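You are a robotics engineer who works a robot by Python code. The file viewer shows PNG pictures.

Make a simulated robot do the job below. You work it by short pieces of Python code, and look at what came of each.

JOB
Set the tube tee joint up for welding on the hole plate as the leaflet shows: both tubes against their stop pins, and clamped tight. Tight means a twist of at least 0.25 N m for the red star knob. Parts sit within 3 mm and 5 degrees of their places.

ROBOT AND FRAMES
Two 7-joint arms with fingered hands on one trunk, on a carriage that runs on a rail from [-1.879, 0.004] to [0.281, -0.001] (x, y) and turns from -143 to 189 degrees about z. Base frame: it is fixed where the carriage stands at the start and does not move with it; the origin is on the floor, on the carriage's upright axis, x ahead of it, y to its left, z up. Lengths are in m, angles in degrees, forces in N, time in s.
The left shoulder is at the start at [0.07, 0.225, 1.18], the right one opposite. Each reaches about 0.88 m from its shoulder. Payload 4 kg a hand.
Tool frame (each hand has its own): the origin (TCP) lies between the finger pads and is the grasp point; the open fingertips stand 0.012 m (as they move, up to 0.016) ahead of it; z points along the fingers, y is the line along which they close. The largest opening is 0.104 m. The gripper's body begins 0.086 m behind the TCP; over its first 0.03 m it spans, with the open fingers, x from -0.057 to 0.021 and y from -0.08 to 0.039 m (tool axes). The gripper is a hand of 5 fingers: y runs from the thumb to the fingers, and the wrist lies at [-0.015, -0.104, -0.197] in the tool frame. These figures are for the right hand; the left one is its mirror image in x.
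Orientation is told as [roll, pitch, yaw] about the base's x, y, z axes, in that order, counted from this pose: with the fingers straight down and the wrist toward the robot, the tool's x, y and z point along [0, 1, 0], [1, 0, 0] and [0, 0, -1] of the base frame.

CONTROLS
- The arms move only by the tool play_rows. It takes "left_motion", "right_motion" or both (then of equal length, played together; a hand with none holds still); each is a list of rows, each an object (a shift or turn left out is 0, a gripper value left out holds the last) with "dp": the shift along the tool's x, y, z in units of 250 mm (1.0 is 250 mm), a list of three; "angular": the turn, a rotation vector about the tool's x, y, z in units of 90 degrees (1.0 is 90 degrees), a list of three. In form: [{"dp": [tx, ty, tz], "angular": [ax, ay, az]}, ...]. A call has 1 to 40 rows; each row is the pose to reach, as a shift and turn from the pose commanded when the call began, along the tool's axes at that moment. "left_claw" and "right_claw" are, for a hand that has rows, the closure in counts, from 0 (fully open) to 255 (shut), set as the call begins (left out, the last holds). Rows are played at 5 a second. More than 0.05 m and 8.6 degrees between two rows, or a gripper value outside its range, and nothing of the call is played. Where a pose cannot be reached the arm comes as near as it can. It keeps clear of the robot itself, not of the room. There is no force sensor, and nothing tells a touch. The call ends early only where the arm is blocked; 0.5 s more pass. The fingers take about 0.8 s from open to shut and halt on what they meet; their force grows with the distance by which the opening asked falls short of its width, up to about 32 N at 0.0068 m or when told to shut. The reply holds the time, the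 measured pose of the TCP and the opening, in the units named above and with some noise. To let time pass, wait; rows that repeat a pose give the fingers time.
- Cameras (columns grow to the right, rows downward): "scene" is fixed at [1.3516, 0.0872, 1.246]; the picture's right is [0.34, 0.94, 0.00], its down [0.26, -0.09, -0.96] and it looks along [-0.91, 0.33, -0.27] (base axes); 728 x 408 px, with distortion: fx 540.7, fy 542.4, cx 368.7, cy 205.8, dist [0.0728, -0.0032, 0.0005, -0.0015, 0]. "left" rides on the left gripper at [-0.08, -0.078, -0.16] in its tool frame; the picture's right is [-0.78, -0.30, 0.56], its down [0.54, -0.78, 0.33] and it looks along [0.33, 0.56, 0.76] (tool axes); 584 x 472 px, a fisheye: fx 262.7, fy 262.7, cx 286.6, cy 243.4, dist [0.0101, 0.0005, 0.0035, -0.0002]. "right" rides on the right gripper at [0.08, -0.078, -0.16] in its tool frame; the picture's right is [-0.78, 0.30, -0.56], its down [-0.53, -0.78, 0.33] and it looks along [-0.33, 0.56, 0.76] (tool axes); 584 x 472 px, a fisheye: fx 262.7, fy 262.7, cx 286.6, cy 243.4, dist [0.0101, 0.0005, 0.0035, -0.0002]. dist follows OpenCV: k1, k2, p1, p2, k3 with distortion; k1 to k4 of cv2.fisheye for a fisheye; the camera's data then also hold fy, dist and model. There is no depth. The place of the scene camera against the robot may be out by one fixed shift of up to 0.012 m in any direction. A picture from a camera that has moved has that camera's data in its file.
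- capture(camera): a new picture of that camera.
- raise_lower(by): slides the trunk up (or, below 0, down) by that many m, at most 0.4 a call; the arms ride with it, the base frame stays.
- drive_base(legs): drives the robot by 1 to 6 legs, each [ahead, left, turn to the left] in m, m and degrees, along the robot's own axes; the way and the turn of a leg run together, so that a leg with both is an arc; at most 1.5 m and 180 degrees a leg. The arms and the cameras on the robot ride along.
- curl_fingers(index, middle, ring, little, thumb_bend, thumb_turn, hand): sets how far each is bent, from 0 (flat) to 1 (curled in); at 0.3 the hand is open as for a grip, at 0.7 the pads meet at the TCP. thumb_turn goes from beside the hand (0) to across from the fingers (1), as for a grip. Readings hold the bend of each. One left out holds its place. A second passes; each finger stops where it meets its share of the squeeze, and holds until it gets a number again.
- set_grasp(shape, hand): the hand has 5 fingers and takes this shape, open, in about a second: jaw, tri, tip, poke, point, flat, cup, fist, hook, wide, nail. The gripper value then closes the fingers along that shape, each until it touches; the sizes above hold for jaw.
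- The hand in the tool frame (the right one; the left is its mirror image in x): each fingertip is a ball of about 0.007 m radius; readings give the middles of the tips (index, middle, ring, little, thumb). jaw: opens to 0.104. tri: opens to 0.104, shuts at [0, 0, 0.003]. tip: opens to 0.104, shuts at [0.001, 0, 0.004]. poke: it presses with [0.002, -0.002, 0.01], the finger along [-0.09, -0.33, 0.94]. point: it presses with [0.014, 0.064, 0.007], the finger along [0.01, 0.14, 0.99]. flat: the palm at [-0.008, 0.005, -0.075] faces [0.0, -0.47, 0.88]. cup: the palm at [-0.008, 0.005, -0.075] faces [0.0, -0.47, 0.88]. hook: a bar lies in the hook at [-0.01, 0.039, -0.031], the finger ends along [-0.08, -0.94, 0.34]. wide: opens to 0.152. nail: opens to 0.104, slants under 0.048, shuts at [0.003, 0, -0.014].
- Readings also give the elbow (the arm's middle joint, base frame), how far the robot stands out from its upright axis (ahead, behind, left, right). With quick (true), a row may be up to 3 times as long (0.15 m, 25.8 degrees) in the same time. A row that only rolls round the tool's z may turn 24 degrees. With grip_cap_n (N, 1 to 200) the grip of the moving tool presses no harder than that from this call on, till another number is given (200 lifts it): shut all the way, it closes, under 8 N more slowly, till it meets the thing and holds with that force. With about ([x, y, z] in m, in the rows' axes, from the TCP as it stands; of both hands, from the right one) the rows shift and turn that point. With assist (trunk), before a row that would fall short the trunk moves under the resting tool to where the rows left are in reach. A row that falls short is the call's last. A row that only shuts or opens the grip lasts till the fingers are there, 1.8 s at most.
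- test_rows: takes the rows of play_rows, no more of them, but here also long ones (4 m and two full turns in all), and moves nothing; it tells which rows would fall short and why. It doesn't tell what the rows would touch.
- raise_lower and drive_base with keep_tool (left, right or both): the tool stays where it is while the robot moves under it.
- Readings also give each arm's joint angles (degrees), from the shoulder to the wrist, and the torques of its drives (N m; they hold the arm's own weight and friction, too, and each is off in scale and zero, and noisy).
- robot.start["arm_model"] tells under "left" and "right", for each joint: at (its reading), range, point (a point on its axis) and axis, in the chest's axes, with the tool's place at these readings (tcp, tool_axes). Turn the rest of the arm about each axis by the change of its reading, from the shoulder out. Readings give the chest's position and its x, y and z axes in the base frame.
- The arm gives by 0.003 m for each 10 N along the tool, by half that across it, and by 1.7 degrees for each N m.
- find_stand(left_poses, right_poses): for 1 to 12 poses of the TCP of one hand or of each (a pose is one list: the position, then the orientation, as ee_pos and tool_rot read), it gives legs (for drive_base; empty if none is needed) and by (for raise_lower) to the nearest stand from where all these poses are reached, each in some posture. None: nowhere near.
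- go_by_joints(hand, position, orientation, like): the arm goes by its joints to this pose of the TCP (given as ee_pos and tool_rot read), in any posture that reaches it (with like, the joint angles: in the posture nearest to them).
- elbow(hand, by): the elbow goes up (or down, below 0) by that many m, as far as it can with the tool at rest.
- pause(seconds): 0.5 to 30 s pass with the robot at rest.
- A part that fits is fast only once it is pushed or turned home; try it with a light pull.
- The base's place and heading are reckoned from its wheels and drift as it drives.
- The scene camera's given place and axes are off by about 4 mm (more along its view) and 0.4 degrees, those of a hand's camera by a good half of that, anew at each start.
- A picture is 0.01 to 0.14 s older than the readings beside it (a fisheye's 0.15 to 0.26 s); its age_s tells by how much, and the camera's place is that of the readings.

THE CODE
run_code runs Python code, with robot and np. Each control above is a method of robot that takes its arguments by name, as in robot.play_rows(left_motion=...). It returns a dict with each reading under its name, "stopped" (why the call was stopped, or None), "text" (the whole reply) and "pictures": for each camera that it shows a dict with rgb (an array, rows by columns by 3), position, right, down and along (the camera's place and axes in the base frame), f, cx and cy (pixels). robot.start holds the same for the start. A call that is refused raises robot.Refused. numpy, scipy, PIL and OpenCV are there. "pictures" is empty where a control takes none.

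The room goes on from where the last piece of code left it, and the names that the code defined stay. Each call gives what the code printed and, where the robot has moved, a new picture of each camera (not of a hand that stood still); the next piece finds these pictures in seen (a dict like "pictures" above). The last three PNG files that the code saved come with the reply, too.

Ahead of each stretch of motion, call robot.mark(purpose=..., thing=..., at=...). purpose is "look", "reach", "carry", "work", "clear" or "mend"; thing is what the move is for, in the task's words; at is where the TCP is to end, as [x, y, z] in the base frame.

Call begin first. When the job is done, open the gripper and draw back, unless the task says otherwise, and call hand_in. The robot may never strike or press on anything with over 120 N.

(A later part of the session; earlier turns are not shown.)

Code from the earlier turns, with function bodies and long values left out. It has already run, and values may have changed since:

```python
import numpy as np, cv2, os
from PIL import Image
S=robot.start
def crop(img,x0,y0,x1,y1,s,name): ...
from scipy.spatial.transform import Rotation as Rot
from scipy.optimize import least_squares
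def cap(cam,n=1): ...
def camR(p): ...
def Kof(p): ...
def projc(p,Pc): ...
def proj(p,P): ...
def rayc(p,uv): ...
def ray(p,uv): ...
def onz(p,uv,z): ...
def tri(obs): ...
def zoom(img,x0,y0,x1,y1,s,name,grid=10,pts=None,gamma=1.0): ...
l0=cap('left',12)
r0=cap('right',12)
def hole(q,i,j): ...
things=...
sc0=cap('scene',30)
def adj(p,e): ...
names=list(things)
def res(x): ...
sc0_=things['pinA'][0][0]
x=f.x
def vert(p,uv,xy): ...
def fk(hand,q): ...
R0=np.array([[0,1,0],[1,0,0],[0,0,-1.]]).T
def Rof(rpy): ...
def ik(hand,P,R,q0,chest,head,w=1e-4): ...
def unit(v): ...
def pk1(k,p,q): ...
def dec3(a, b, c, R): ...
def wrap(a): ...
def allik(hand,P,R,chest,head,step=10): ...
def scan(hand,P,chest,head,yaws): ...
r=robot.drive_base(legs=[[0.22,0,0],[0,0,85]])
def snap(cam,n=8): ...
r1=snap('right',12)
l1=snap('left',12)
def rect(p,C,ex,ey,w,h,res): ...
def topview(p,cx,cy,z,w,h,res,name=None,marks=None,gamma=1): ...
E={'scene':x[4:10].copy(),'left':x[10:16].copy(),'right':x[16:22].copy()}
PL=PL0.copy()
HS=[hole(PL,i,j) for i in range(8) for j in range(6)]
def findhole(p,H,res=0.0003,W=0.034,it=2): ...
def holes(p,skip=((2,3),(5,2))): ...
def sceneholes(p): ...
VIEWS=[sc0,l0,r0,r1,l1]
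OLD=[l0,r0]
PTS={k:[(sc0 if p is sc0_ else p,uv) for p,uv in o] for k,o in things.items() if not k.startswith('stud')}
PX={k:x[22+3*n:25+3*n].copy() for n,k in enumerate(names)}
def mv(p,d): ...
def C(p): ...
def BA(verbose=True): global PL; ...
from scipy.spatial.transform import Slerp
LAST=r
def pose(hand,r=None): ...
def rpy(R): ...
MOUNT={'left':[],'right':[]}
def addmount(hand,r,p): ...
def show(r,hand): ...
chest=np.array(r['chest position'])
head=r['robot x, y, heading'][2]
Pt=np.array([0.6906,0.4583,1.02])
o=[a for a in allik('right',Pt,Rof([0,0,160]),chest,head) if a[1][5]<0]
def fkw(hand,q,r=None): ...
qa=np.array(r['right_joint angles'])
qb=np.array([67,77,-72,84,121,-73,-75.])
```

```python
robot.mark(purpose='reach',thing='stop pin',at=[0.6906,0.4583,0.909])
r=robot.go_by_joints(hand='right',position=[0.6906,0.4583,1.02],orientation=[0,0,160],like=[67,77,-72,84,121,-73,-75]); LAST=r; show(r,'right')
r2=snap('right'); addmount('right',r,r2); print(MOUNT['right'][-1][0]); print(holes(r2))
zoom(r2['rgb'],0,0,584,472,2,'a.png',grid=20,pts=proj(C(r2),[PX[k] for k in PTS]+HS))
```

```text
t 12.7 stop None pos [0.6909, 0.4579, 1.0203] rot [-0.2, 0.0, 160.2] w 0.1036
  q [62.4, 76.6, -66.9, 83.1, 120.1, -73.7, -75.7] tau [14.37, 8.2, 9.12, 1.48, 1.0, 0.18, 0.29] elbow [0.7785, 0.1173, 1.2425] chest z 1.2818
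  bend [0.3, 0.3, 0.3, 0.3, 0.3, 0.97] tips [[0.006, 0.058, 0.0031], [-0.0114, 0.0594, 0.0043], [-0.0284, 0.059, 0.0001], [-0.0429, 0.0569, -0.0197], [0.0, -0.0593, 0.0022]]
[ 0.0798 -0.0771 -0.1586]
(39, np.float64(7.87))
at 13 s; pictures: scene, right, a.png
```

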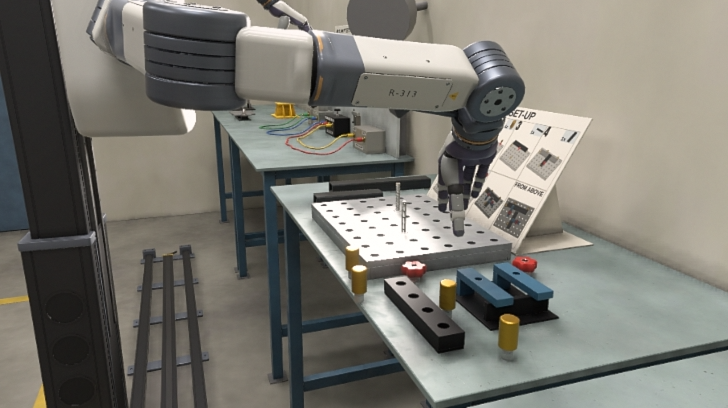

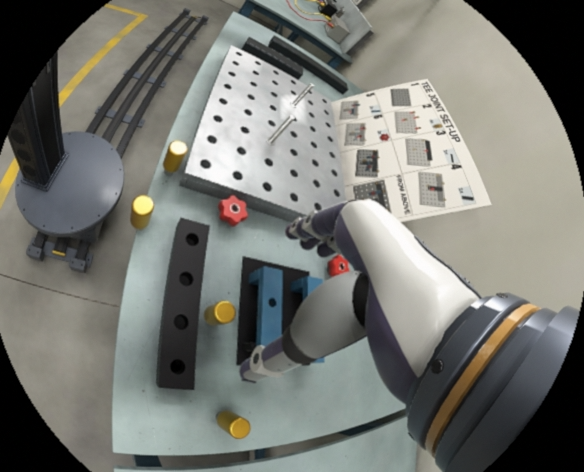

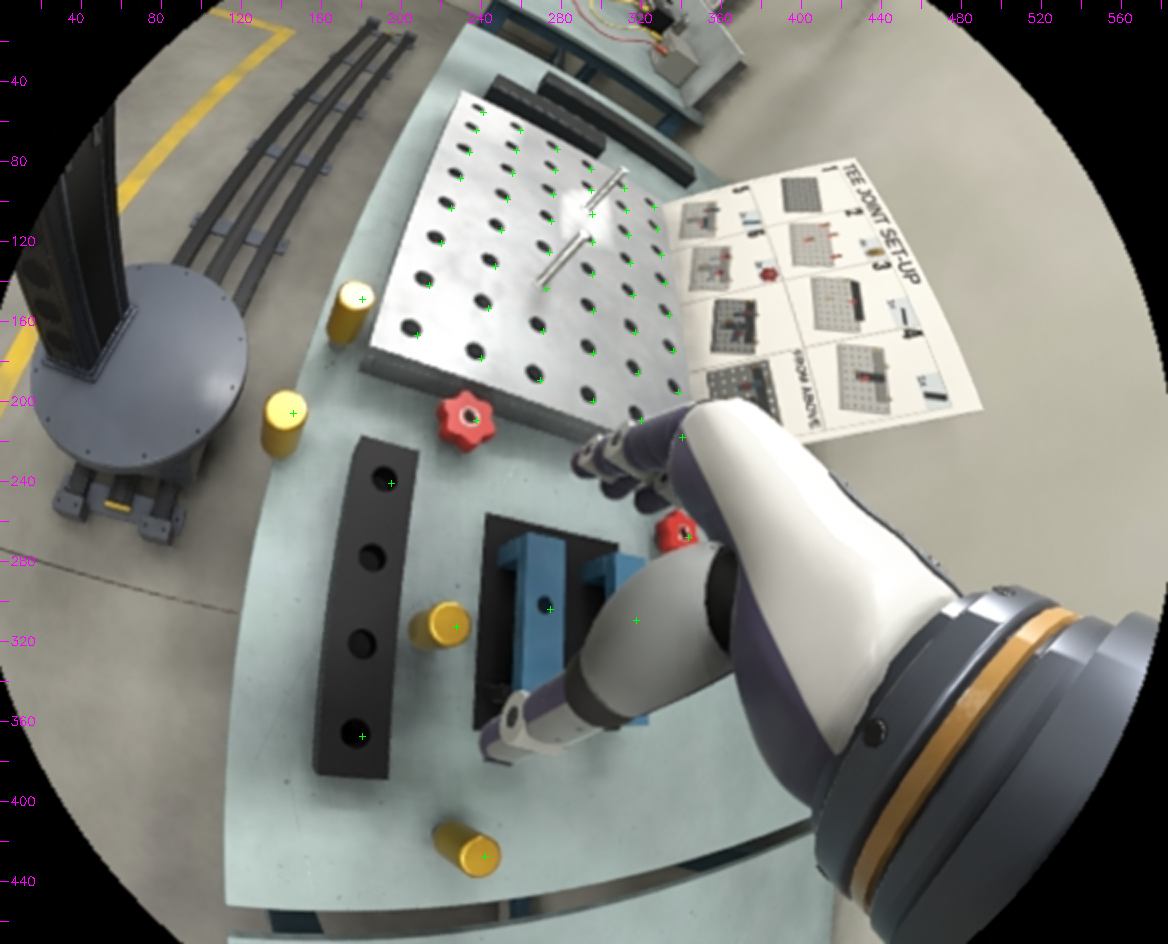

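```python
print(r['pictures'].keys(), seen['right']['position'], r2['position'], seen['right']['along'], r2['along'])
for t,R in MOUNT['right']: print(t,Rot.from_matrix(MOUNT['right'][0][1].T@R).as_rotvec()*57.3)
print(robot.capture(camera='right')['text'],robot.capture(camera='right')['taken'])
p_,R_,_=fkw('right',r['right_joint angles']); print('fk',p_,rpy(R_))
zoom(r2['rgb'],120,130,260,250,8,'a.png',grid=5)
zoom(r2['rgb'],150,250,360,450,5,'b.png',grid=10)
zoom(r2['rgb'],240,70,340,160,10,'c.png',grid=5)
```

```text
dict_keys([]) [0.7362 0.3562 1.1786] [0.7362 0.3562 1.1786] [-0.4082  0.5037 -0.7614] [-0.4082  0.5037 -0.7614]
[ 0.0814 -0.0777 -0.1592] [0. 0. 0.]
[ 0.0823 -0.0784 -0.1594] [-0.1251 -0.0145 -0.0367]
[ 0.0798 -0.0771 -0.1586] [ 0.0339 -0.1049  0.0291]
taken 
fk [0.6909 0.4584 1.0194] [ -0.1294  -0.011  160.2079]
at 13 s; pictures: a.png, b.png, c.png
```

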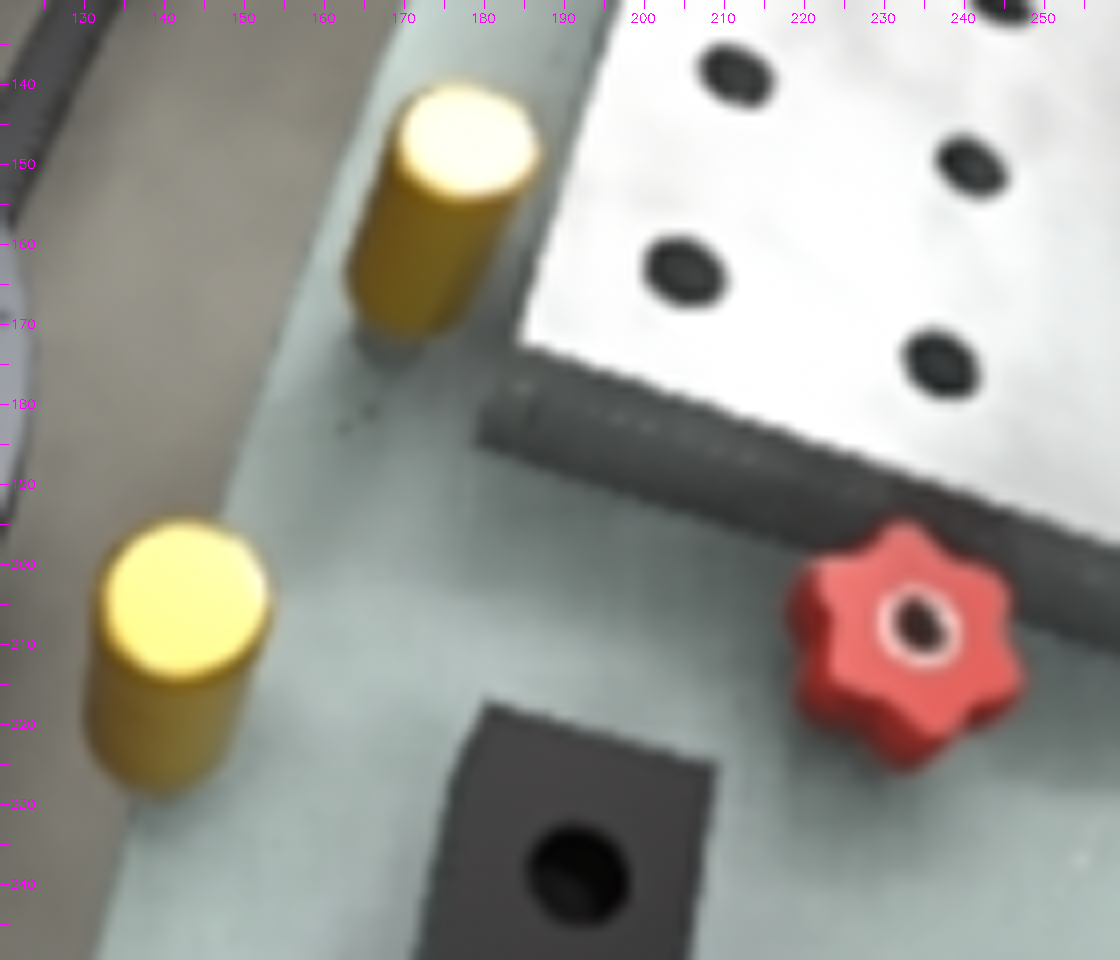

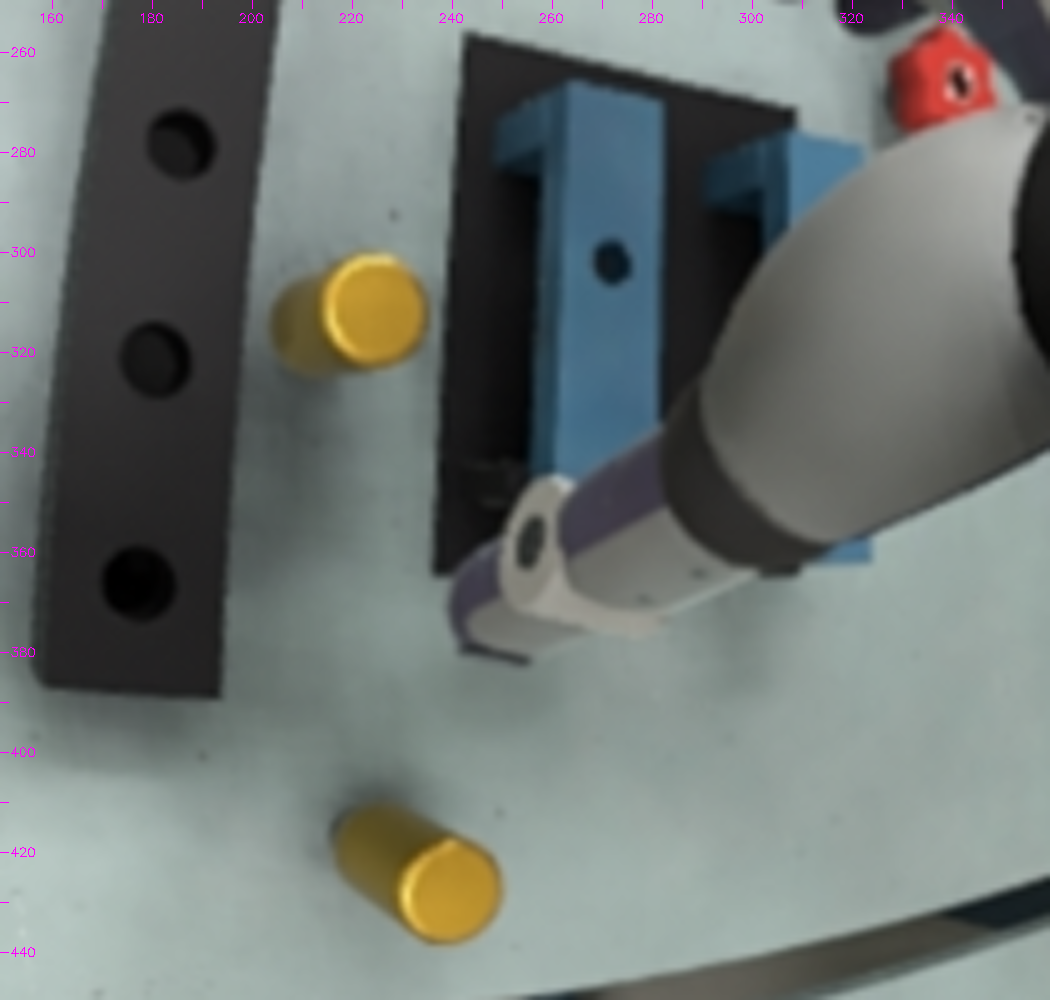

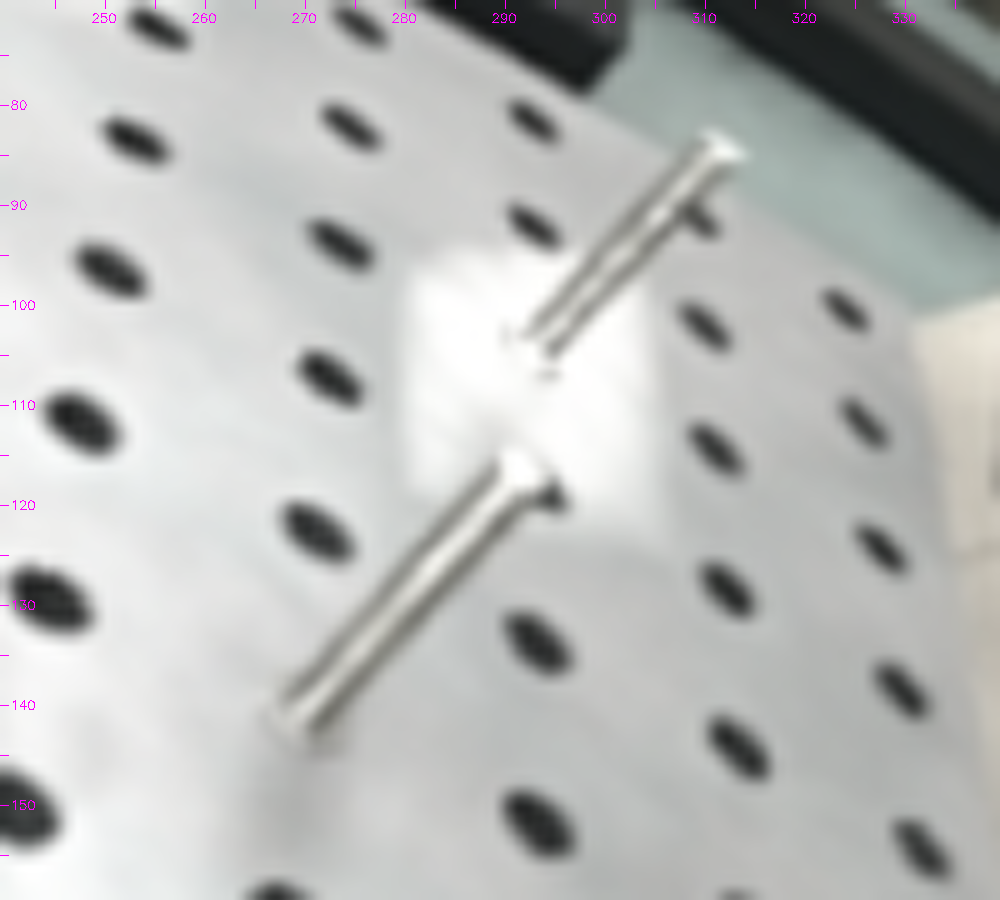

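```python
VIEWS.append(r2)
for k,uv in {'pinA':(177.8,147.2),'pinB':(142.3,204.3),'pinC':(224.8,311.5),'pinD':(239.8,427.6),'knob1':(234.4,207.7),'knob2':(341.7,266),'cl1hole':(272,302),'rack1':(191.6,238.8),'rack4':(177.3,366.3)}.items(): PTS[k].append((r2,uv))
for k,uv in {'pinA':(301.9,404.3),'pinB':(328.7,416.5),'pinC':(360.4,381.7),'knob1':(316.9,367.4),'cl1hole':(357,358.3),'rack1':(329,390.2),'rack4':(364.2,396.8)}.items(): PTS[k].append((r1,uv))
PTS['stud1']=[(sc0,(404,200.5)),(r2,(291.5,116.7)),(l0,(347,334))]
PTS['stud2']=[(sc0,(397.7,182.3)),(r2,(311.5,84.3)),(l0,(355,441))]
BA()
for k in PTS: print(k,PX[k],[np.round(proj(C(p),PX[k])[0]-uv,1).tolist() for p,uv in PTS[k]])
print(hole(PL,5,2),hole(PL,2,3))
for p in VIEWS[1:]: print((p['d']*1000).round(2))
topview(C(r2),0.62,0.44,PX['pinC'][2],0.3,0.25,0.0003,'a.png',[PX[k] for k in PTS])
```

```text
plate [ 0.322   0.5363  0.8931 -0.0017] sd [0.6705 0.6195 1.9188 1.9539] rms 0.52 drift [ 0.0017 -0.0009  0.0008]
scene [ 0.3  0.7 -8.8 -1.8  4.6 -3.2] sd [2.3 2.2 1.6 1.1 2.1 1.3]
left [ 2.1  3.2 -4.2  3.9  8.1 -0.2] sd [1.6 1.2 1.8 1.7 1.8 1.6]
right [ 0.2 -0.5  0.5  1.1  5.2  3.2] sd [1.2 1.1 1.5 1.4 1.5 1.9]
last view d [ 0.05  0.05 -0.04  0.26  0.04 -3.82]
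pinA [0.5034 0.3657 0.9142] [[-0.1, 0.2], [-0.1, 0.1], [-0.5, -0.3], [-0.4, -0.1], [0.1, -0.1]]
pinB [0.596  0.3469 0.9147] [[-0.4, 0.3], [-0.3, -0.1], [0.0, 0.2], [0.1, -0.1], [0.3, -0.3]]
pinC [0.6928 0.4555 0.9143] [[0.0, 0.2], [-0.7, 0.2], [0.2, -0.1], [-0.3, -0.3], [0.6, -0.1]]
pinD [0.8194 0.4774 0.914 ] [[0.1, 0.2], [-1.0, -0.5], [0.0, -0.2], [-0.2, -0.4]]
knob1 [0.5471 0.4662 0.8859] [[-0.4, 0.3], [-0.1, -0.0], [-0.3, -0.1], [0.1, -0.0], [0.2, 0.1]]
knob2 [0.591  0.6661 0.8857] [[-0.1, 0.0], [-0.4, 0.0], [-0.2, -0.0]]
cl1hole [0.6722 0.5204 0.9035] [[-0.1, 0.0], [-0.0, 0.1], [-0.1, -0.2], [-0.1, 0.0], [0.1, -0.0]]
cl2hole [0.6721 0.5904 0.9032] [[-0.0, 0.0], [-0.0, -0.0]]
rack1 [0.6071 0.4155 0.8838] [[-0.1, -0.0], [0.1, 0.2], [0.1, 0.0], [0.1, 0.1], [0.3, 0.0]]
rack4 [0.757  0.4155 0.8836] [[0.1, -0.0], [-0.1, 0.3], [0.3, 0.1], [0.0, -0.1], [0.1, 0.3]]
stud1 [0.3941 0.5121 0.9576] [[-0.5, 0.7], [0.2, -0.2], [-0.3, -0.0]]
stud2 [0.2495 0.5592 0.9598] [[-0.6, 0.3], [-0.4, -0.2], [-1.9, 0.0]]
[0.3969 0.5112 0.8931] [0.247  0.5615 0.8931]
[ 1.37 -0.7  -0.04 -0.09 -0.01  0.96]
[ 1.61 -0.6   0.08  0.31 -0.24  0.78]
[-0.04  0.02 -0.04 -0.15 -0.1   1.48]
[-0.03 -0.06  0.04  0.01 -0.13 -0.29]
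[ 0.05  0.05 -0.04  0.26  0.04 -3.82]
at 13 s; pictures: a.png
```

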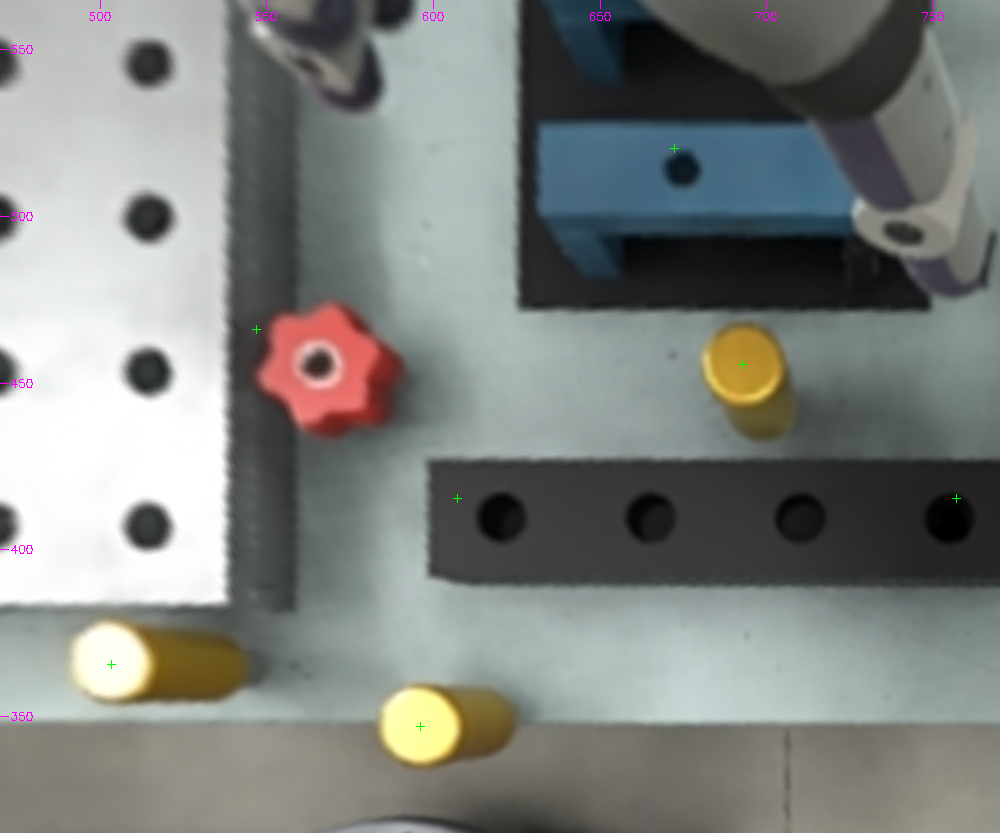

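```python
import inspect
def BA(verbose=True,sp=0.0005,sr=0.0015):
    global PL
    nm=list(PTS); V=[p for p in VIEWS if p['cam']!='scene']; cams=['scene','left','right']
    for k in nm:
        if k not in PX: PX[k]=tri([(C(p),uv) for p,uv in PTS[k]])[0]
    nV=len(V); idx={id(p):n for n,p in enumerate(V)}; old={id(o) for o in OLD}
    HI={id(p):(np.array(list(p['holes'].keys()),float),np.array(list(p['holes'].values()))) for p in VIEWS if p.get('holes')}
    byv={}
    for n,k in enumerate(nm):
        for p,uv in PTS[k]: byv.setdefault(id(p),[]).append((n,uv))
    byv={k:(np.array([a[0] for a in v]),np.array([a[1] for a in v],float)) for k,v in byv.items()}
    rob=lambda r:np.sign(r)*np.sqrt(2*(np.sqrt(1+r*r)-1)+1e-18)
    def dof(p,x):
        n=idx[id(p)]; d=x[25+6*n:31+6*n].copy(); dr=x[22:25]
        if id(p) in old: d=d+np.r_[dr[:2]+dr[2]*np.array([-p['position'][1],p['position'][0]]),0,0,0,dr[2]]
        return d
    def res(x):
        Ec={c:x[4+6*n:10+6*n] for n,c in enumerate(cams)}; r=[]; X=x[25+6*nV:].reshape(-1,3); c,s=np.cos(x[3]),np.sin(x[3])
        for p in VIEWS:
            a=adj(p,Ec[p['cam']])
            if p['cam']!='scene': a=mv(a,dof(p,x))
            if id(p) in HI:
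                ij,uv=HI[id(p)]; A=(ij[:,0]-3.5)*.05; B=(ij[:,1]-2.5)*.05
                H=np.c_[x[0]+c*A-s*B,x[1]+s*A+c*B,np.full(len(A),x[2])]; r.append(rob((proj(a,H)-uv)/0.25).ravel())
            if id(p) in byv: r.append(rob((proj(a,X[byv[id(p)][0]])-byv[id(p)][1])/0.4).ravel())
        D=x[25:25+6*nV].reshape(-1,6); r+=[(D[:,:3]/sp).ravel(),(D[:,3:]/sr).ravel()]
        r+=[Ec['scene'][:3]/0.008,Ec['scene'][3:]/0.005,Ec['left'][:3]/0.002,Ec['left'][3:]/0.004,Ec['right'][:3]/0.002,Ec['right'][3:]/0.004,x[22:25]/np.array([0.003,0.002,0.006])]
        return np.concatenate(r)
    x0=np.r_[PL[:4],np.concatenate([E[c] for c in cams]),np.zeros(3),np.concatenate([p.get('d',np.zeros(6)) for p in V]),np.concatenate([PX[k] for k in nm])]
    f=least_squares(res,x0,x_scale=0.001,max_nfev=15); x=f.x
    PL=np.r_[x[:4],0.05]
    for n,c in enumerate(cams): E[c]=x[4+6*n:10+6*n].copy()
    for p in V: p['d']=dof(p,x)
    o=25+6*nV
    for n,k in enumerate(nm): PX[k]=x[o+3*n:o+3*n+3].copy()
    sd=np.sqrt(np.diag(np.linalg.inv(f.jac.T@f.jac)))
    if verbose:
        print('plate',PL[:4],'sd',(sd[:4]*1000).round(1),'rms',np.sqrt(np.mean(f.fun**2)).round(2),'drift',x[22:25])
        for n,c in enumerate(cams): print(c,(E[c]*1000).round(1),'sd',(sd[4+6*n:10+6*n]*1000).round(1))
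        print('last view d',(V[-1]['d']*1000).round(2))
BA(); print(PX['pinC'])
CMD={'right':(np.array([0.6906,0.4583,1.02]),Rof([0,0,160])),'left':pose('left')}
def samples(P0,Ra,wps,v=0.04,w=8.0,smooth=True):
    # wps: (P,R[,v]) ; flowing path with eased ends
    Ps=[np.array(P0,float)]; Rs=[Ra]; T=[0.]
    for wp in wps:
        P=np.array(wp[0],float); R=wp[1]; vv=wp[2] if len(wp)>2 else v
        an=np.degrees(np.linalg.norm(Rot.from_matrix(Rs[-1].T@R).as_rotvec()))
        T.append(T[-1]+max(np.linalg.norm(P-Ps[-1])/vv,an/w,0.3)); Ps.append(P); Rs.append(R)
    Ps=np.array(Ps); T=np.array(T); sl=Slerp(T,Rot.from_matrix(np.array(Rs)))
    hw=0.9 if smooth else 0.0
    n=int(np.ceil(T[-1]+2*hw-1e-6)); ts=np.linspace(-hw,T[-1]+hw,n+1)[1:]; out=[]
    for t in ts:
        tt=np.clip(t+np.linspace(-hw,hw,9),0,T[-1])
        out.append((np.array([np.interp(tt,T,Ps[:,k]).mean() for k in range(3)]),sl(tt).mean().as_matrix()))
    return out
def rowsof(hand,ss):
    P0,Ra=CMD[hand]
    return [{'dp':(Ra.T@(P-P0)/0.25).tolist(),'angular':(Rot.from_matrix(Ra.T@R).as_rotvec()/(np.pi/2)).tolist()} for P,R in ss]
LOG=[]
def play(hand,ss,claw=None,test=False,quiet=False,**kw):
    global LAST
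    rows=rowsof(hand,ss); a={hand+'_motion':rows}
    if test:
        t=robot.test_rows(**a); print(len(rows),'rows:',t['text']); return t
    if claw is not None: a[hand+'_claw']=int(claw)
    r=robot.play_rows(**a,**kw); LAST=r; CMD[hand]=ss[-1]
    P,R=pose(hand); e=(P-ss[-1][0])*1000; er=np.degrees(Rot.from_matrix(R@ss[-1][1].T).as_rotvec())
    LOG.append((hand,ss[-1],r))
    if not quiet: show(r,hand)
    print('  err mm',e.round(1),'deg',er.round(2),'rows',len(rows))
    if r['stopped']: print(r['text'][:400])
    return r
def move(hand,wps,claw=None,test=False,v=0.04,w=8.0,smooth=True,**kw):
    return play(hand,samples(*CMD[hand],wps,v,w,smooth),claw,test,**kw)
def Y(y): return Rof([0,0,y])
def tcp_for(P,R,off): return np.array(P,float)-R@np.array(off,float)
Rg=Y(180); G=tcp_for([*PX['pinC'][:2],0.910],Rg,[-0.002,0,0]); print(G)
wp=[(G+[0,0,0.045],Rg,0.03),(G,Rg,0.015)]
move('right',wp,test=True)
r=move('right',wp,claw=100)
r3=snap('right'); addmount('right',r,r3); print(MOUNT['right'][-1][0],holes(r3))
s3=snap('scene')
zoom(r3['rgb'],150,170,400,420,4,'a.png',pts=proj(C(r3),[PX[k] for k in PTS]+[hole(PL,i,j) for i in range(8) for j in range(6)]))
zoom(s3['rgb'],390,200,520,330,7,'b.png')
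```

```text
plate [ 0.3219  0.5367  0.8927 -0.0018] sd [0.7 0.7 1.4 1.7] rms 0.46 drift [ 0.0007 -0.001   0.0008]
scene [ 0.4  1.1 -8.5 -1.8  4.8 -3.2] sd [2.  1.7 1.3 0.9 1.8 1.1]
left [ 1.8  2.9 -3.2  3.8  7.7  0.1] sd [1.2 1.  1.3 1.7 1.6 1.7]
right [-0.  -0.6  1.   0.7  5.5  4. ] sd [1.1 1.  1.2 1.4 1.4 1.6]
last view d [ 0.19  0.18 -0.11  0.68 -0.01 -3.13]
[0.6928 0.4558 0.9139]
[0.6928 0.4538 0.91  ]
8 rows: every row is in reach
right fingertips at the last pose, as now bent (base frame): [[0.635, 0.448, 0.907], [0.634, 0.465, 0.906], [0.634, 0.482, 0.91], [0.636, 0.497, 0.929], [0.752, 0.454, 0.908]]
t 14.6 stop None pos [0.6935, 0.454, 0.9088] rot [0.1, 0.1, 179.9] w 0.0645
  q [54.4, 65.3, -68.3, 67.7, 118.4, -79.6, -102.0] tau [15.64, 9.32, 8.1, 1.22, 1.05, 0.01, 0.24] elbow [0.7619, 0.1624, 1.1958] chest z 1.2818
  bend [0.46, 0.46, 0.45, 0.44, 0.45, 0.99] tips [[0.0057, 0.0379, 0.0046], [-0.0107, 0.0387, 0.0036], [-0.0269, 0.0393, -0.0004], [-0.0426, 0.0427, -0.0123], [-0.0005, -0.0404, 0.003]]
  err mm [ 0.7  0.2 -1.2] deg [-0.1 -0.1 -0.1] rows 8
[ 0.0808 -0.0767 -0.1603] (30, np.float64(7.98))
at 15 s; pictures: scene, right, a.png, b.png
```

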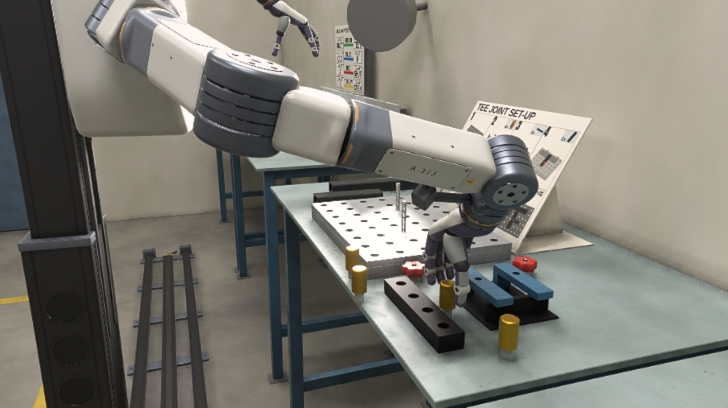

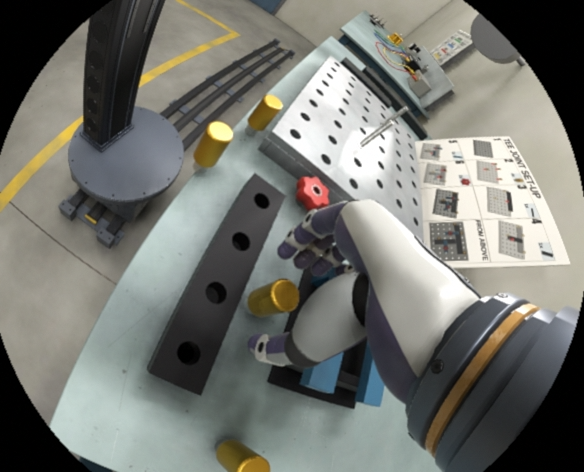

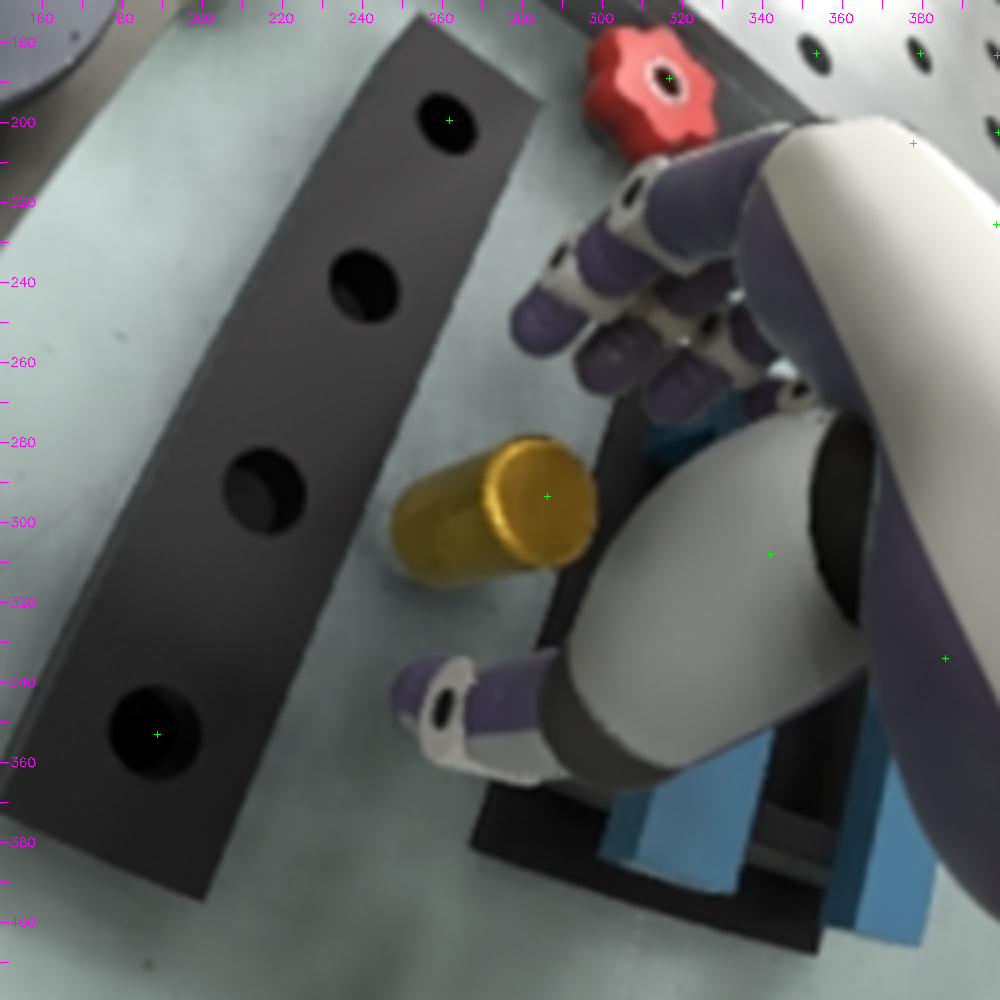

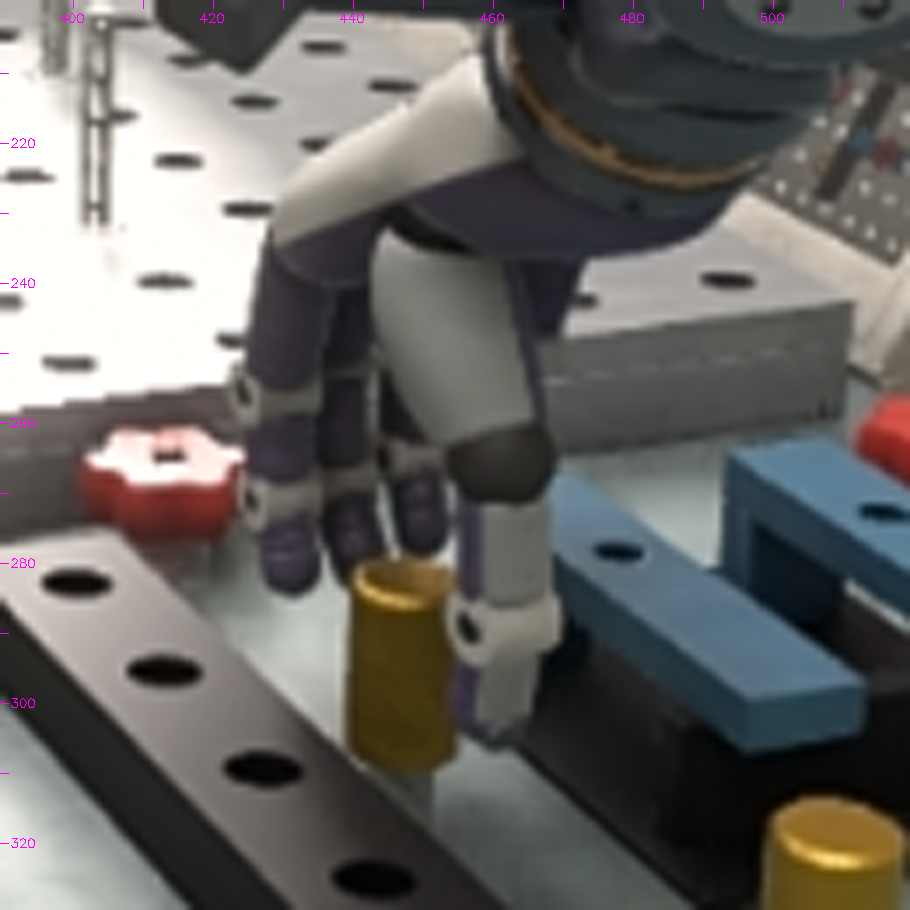

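```python
from scipy.spatial import ConvexHull
from scipy.ndimage import map_coordinates
def circ(c,a,r,n=72):
    a=unit(a); u=unit(np.cross(a,[1,0.1,0.03])); v=np.cross(a,u); t=np.linspace(0,2*np.pi,n,endpoint=False)
    return np.array(c)+r*(np.outer(np.cos(t),u)+np.outer(np.sin(t),v))
def pinpts(top,a,r=0.0125,L=0.040,ch=0.0015):
    a=unit(a); top=np.array(top)
    return np.vstack([circ(top,a,r-ch),circ(top-a*ch*0.3,a,r-ch*0.3),circ(top-a*ch,a,r),circ(top-a*(L-ch*.5),a,r),circ(top-a*L,a,r-ch*.5)])
def yel(img):
    f=img.astype(np.float32); return ((f[...,0]+f[...,1])/2-f[...,2])/(f.mean(2)+25)
def hull_edges(p,P3,F,sr=4,step=1.5,thr=0.2,inmin=0.4):
    uv=proj(p,P3); h=uv[ConvexHull(uv).vertices]; h=np.vstack([h,h[:1]]); s=np.r_[0,np.cumsum(np.linalg.norm(np.diff(h,axis=0),axis=1))]
    out=[]; t=np.arange(-sr-2,sr+2.01,0.25)
    for a in np.arange(0,s[-1],step):
        f=lambda a:np.array([np.interp(a%s[-1],s,h[:,0]),np.interp(a%s[-1],s,h[:,1])])
        c=f(a); d=unit(f(a+1)-f(a-1)); n=np.array([d[1],-d[0]])
        pr=map_coordinates(F,[c[1]+t*n[1],c[0]+t*n[0]],order=1,mode='nearest'); g=-(pr[4:]-pr[:-4]); tt=t[2:-2]
        g[np.abs(tt)>sr]=0; k=np.argmax(g)
        i0=max(k+2-8,0); i1=min(k+2+8,len(t)-1)
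        if pr[i0]-pr[i1]<thr or pr[i0]<inmin: continue
        mid=(pr[i0]+pr[i1])/2; j=i0+np.argmax(pr[i0:i1+1]<mid); e=t[j-1]+0.25*(pr[j-1]-mid)/(pr[j-1]-pr[j]+1e-9)
        out.append(c+e*n)
    return np.array(out)
def hull_dist(p,P3,e):
    H=ConvexHull(proj(p,P3)).equations; return (e@H[:,:2].T+H[:,2]).max(1)
def yel2(img):
    f=img.astype(np.float32); return ((f[...,0]+f[...,1])/2-f[...,2])
def fitpin(ps,top,a=(0,0,1),tilt=False,size=False,name=None,sp=0.004,st=0.05):
    x=np.r_[top,a[0]/a[2],a[1]/a[2],0.0125,0.040]; xi=x.copy()
    mod=lambda x:pinpts(x[:3],[x[3],x[4],1],x[5],x[6])
    for sr in (5,3,2):
        es=[hull_edges(p,mod(x),yel2(p['rgb']),sr,thr=22,inmin=28) for p in ps]
        def res(x):
            rr=np.concatenate([hull_dist(p,mod(x),e) for p,e in zip(ps,es) if len(e)])/0.3
            rr=np.sign(rr)*np.sqrt(np.log1p(rr*rr))
            return np.r_[rr,(x[:3]-xi[:3])/sp,(x[3:5]-xi[3:5])/(st if tilt else 1e-4),(x[5:]-xi[5:])/(0.01 if size else 1e-5)]
        f=least_squares(res,x,x_scale=[1e-3]*3+[0.02]*2+[1e-3]*2); x=f.x
    if name:
        ims=[]
        for p,e in zip(ps,es):
            uv=proj(p,mod(x)); c=np.round((uv.min(0)+uv.max(0))/2).astype(int); s=6; x0,y0=c-40
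            im=cv2.resize(cv2.getRectSubPix(p['rgb'],(81,81),(float(c[0]),float(c[1]))),None,fx=s,fy=s,interpolation=cv2.INTER_CUBIC)
            T=lambda u:np.round((u-[x0,y0]+0.5)*s).astype(np.int32)
            cv2.polylines(im,[T(uv[ConvexHull(uv).vertices])],True,(0,255,0),1)
            ax=unit([x[3],x[4],1]); cv2.polylines(im,[T(proj(p,circ(x[:3]-ax*0.056,ax,0.0078)))],True,(0,255,255),1)
            cv2.polylines(im,[T(proj(p,circ(x[:3],ax,0.011)))],True,(0,255,255),1)
            for u in e: cv2.circle(im,tuple(int(v) for v in T(u)),1,(255,0,0),-1)
            ims.append(im)
        Image.fromarray(np.hstack(ims)).save(name)
    return x
VIEWS.append(r3)
for k,uv in {'knob1':(316.4,189.7),'rack1':(261.3,200.3),'rack4':(188.3,352.3)}.items(): PTS[k].append((r3,uv))
BA()
xp=fitpin([C(r3),C(r2),C(sc0)],PX['pinC'],size=True,name='a.png'); print(xp)
def toolpose(p):
    h=p['cam']; t=np.mean([m[0] for m in MOUNT[h]],0); Rm=Rot.from_matrix(np.array([m[1] for m in MOUNT[h]])).mean().as_matrix()
    t=t+Rm@E[h][:3]; Rm=Rm@Rot.from_rotvec(E[h][3:]).as_matrix()
    q=C(p); R=camR(q)@Rm.T; return q['position']-R@t,R
P,R=toolpose(r3); print('tool',P,rpy(R),'pin in tool',R.T@(xp[:3]-P))
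tips=P+np.array(r['right_fingertips'])@R.T
zoom(r3['rgb'],230,210,360,380,6,'b.png',pts=proj(C(r3),tips))
zoom(s3['rgb'],410,250,490,320,10,'c.png',pts=proj(C(s3),tips))
```

```text
plate [ 0.3218  0.5367  0.8924 -0.0017] sd [0.6 0.6 1.4 1.7] rms 0.45 drift [ 0.0007 -0.0011  0.0007]
scene [ 0.4  1.3 -8.3 -1.9  4.7 -3.3] sd [1.9 1.7 1.3 0.9 1.7 1.1]
left [ 1.9  3.1 -3.   3.7  7.7 -0. ] sd [1.2 1.  1.3 1.7 1.6 1.7]
right [ 0.3 -0.7  0.9  0.7  4.5  3.6] sd [1.  0.9 1.1 1.2 1.2 1.5]
last view d [-0.02  0.08  0.52 -0.38 -0.12  1.03]
[ 0.6929  0.456   0.9145 -0.      0.      0.0118  0.0406]
tool [0.6924 0.4542 0.9103] [  0.1273   0.0273 179.9649] pin in tool [-0.0018 -0.0005 -0.0041]
at 15 s; pictures: a.png, b.png, c.png
```

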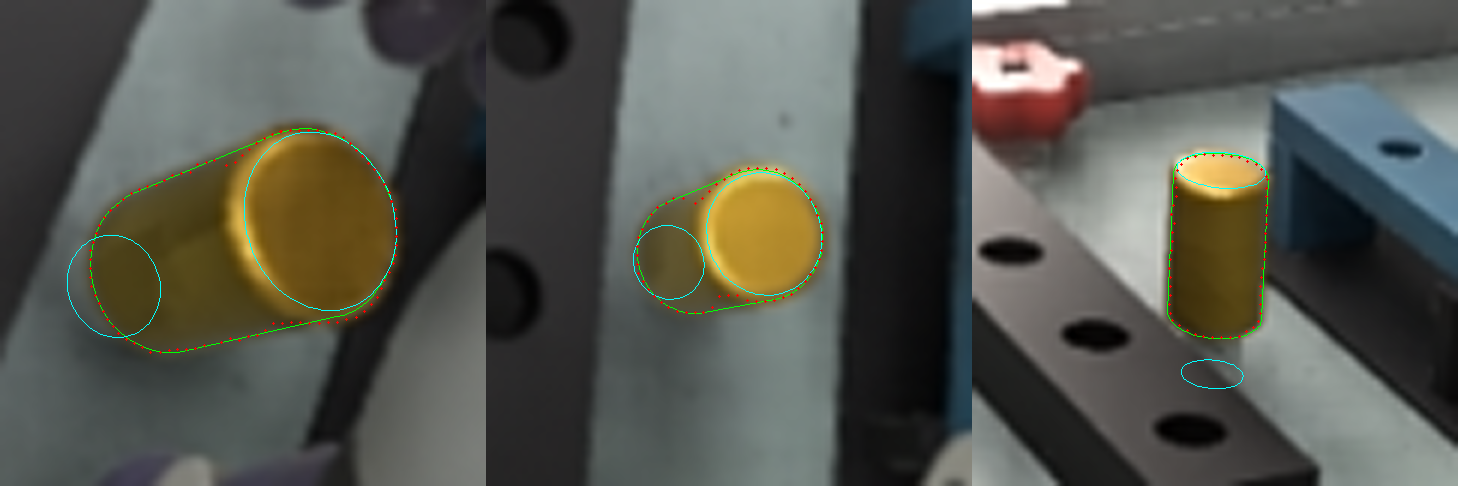

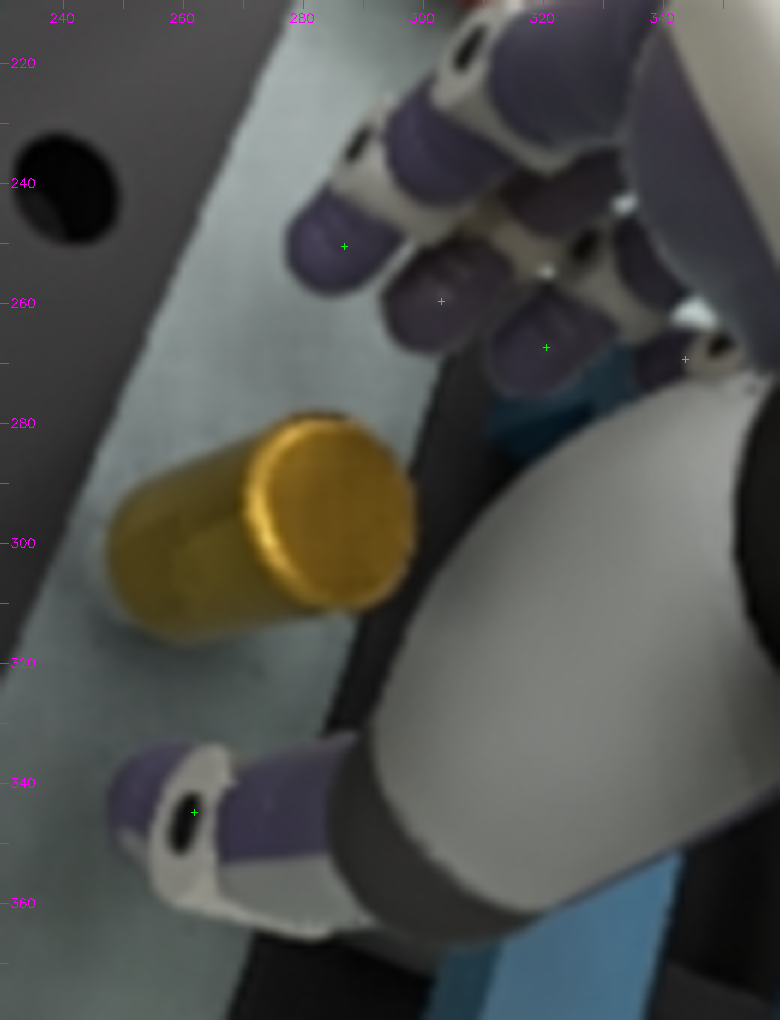

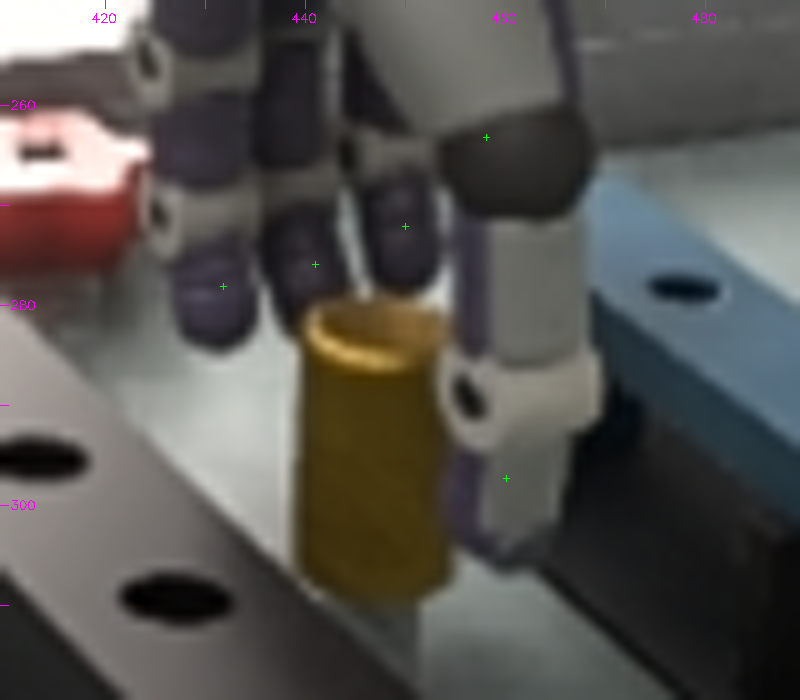

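```python
def pinpts(top,a,r=0.012,L=0.040,ch=0.0015):
    a=unit(a); top=np.array(top)
    return np.vstack([circ(top,a,r-ch),circ(top-a*ch*0.3,a,r-ch*0.3),circ(top-a*ch,a,r),circ(top-a*(L-ch*.5),a,r),circ(top-a*L,a,r-ch*.5)])
def fitpin(ps,top,a=(0,0,1),tilt=False,size=False,name=None,sp=0.004,st=0.05):
    x=np.r_[top,a[0]/a[2],a[1]/a[2],0.0119,0.0403]; xi=x.copy()
    mod=lambda x:pinpts(x[:3],[x[3],x[4],1],x[5],x[6])
    FS=[]
    for p in ps:
        f=p['rgb'].astype(np.float32); FS.append(np.minimum(yel2(p['rgb']),1e9))
    for sr in (5,3,2):
        es=[hull_edges(p,mod(x),F,sr,thr=15,inmin=22) for p,F in zip(ps,FS)]
        def res(x):
            rr=np.concatenate([hull_dist(p,mod(x),e) for p,e in zip(ps,es) if len(e)])/0.3
            rr=np.sign(rr)*np.sqrt(np.log1p(rr*rr))
            return np.r_[rr,(x[:3]-xi[:3])/sp,(x[3:5]-xi[3:5])/(st if tilt else 1e-4),(x[5:]-xi[5:])/(0.01 if size else 1e-5)]
        f=least_squares(res,x,x_scale=[1e-3]*3+[0.02]*2+[1e-3]*2); x=f.x
    if name:
        ims=[]
        for p,e in zip(ps,es):
            uv=proj(p,mod(x)); c=np.round((uv.min(0)+uv.max(0))/2).astype(int); s=7; x0,y0=c-45
            im=cv2.resize(cv2.getRectSubPix(p['rgb'],(91,91),(float(c[0]),float(c[1]))),None,fx=s,fy=s,interpolation=cv2.INTER_CUBIC)
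            im=(255*(im/255.)**0.75).astype(np.uint8)
            T=lambda u:np.round((u-[x0,y0]+0.5)*s).astype(np.int32)
            cv2.polylines(im,[T(uv[ConvexHull(uv).vertices])],True,(0,255,0),1)
            ax=unit([x[3],x[4],1])
            for u in T(proj(p,circ(x[:3]-ax*0.056,ax,0.0078,24))): cv2.circle(im,tuple(int(v) for v in u),1,(0,255,255),-1)
            for u in e: cv2.circle(im,tuple(int(v) for v in T(u)),1,(255,0,0),-1)
            ims.append(im)
        Image.fromarray(np.hstack(ims)).save(name)
    return x
G2=G+[0,0,-0.003]
r=play('right',[(G2,Rg)]*4,claw=255,grip_cap_n=18)
r4=snap('right'); addmount('right',r,r4); s4=snap('scene'); print(holes(r4))
def refine(p,extra=None):
    # pose of this view from the plate's holes
    ks=list(p['holes']); H=np.array([hole(PL,*k) for k in ks]); uv=np.array([p['holes'][k] for k in ks]); a=adj(p,E[p['cam']])
    if extra:
        H=np.vstack([H]+[[PX[k]] for k in extra]); uv=np.vstack([uv]+[[extra[k]] for k in extra])
    def res(d):
        rr=((proj(mv(a,d),H)-uv)/0.25).ravel(); return np.r_[np.sign(rr)*np.sqrt(np.log1p(rr*rr)),d[:3]/0.0006,d[3:]/0.0018]
    f=least_squares(res,np.zeros(6),x_scale=1e-3); p['d']=f.x
    return (f.x*1000).round(1),np.sqrt(np.mean((proj(C(p),H)-uv)**2)).round(2)
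print(refine(r4))
xq=fitpin([C(r4),C(s4)],xp[:3],tilt=True,name='a.png'); print(xq)
P,R=toolpose(r4); print('tool',P,rpy(R),'pin in tool',R.T@(xq[:3]-P))
```

```text
t 15.9 stop None pos [0.6927, 0.4555, 0.9064] rot [0.1, 0.1, 179.8] w 0.0328
  q [55.4, 65.4, -70.4, 67.5, 119.3, -78.7, -102.6] tau [16.33, 9.71, 7.73, 1.57, 1.0, -0.13, 0.26] elbow [0.7584, 0.1656, 1.197] chest z 1.2823
  bend [0.59, 0.58, 0.58, 0.57, 0.56, 1.0] tips [[0.0053, 0.0209, 0.0033], [-0.0107, 0.0216, 0.0042], [-0.0273, 0.0229, 0.0002], [-0.043, 0.0267, -0.0115], [-0.0003, -0.0285, 0.0029]]
  err mm [-0.1  1.7 -0.6] deg [-0.1 -0.1 -0.2] rows 4
(30, np.float64(8.02))
(array([-0.2, -0.6, -0.4, -0.3, -1.4,  1. ]), np.float64(0.07))
[ 0.6927  0.4568  0.914  -0.013   0.0134  0.0119  0.0403]
tool [0.6929 0.454  0.906 ] [  0.157    0.1494 179.9243] pin in tool [-0.0028  0.0002 -0.008 ]
at 16 s; pictures: scene, right, a.png
```

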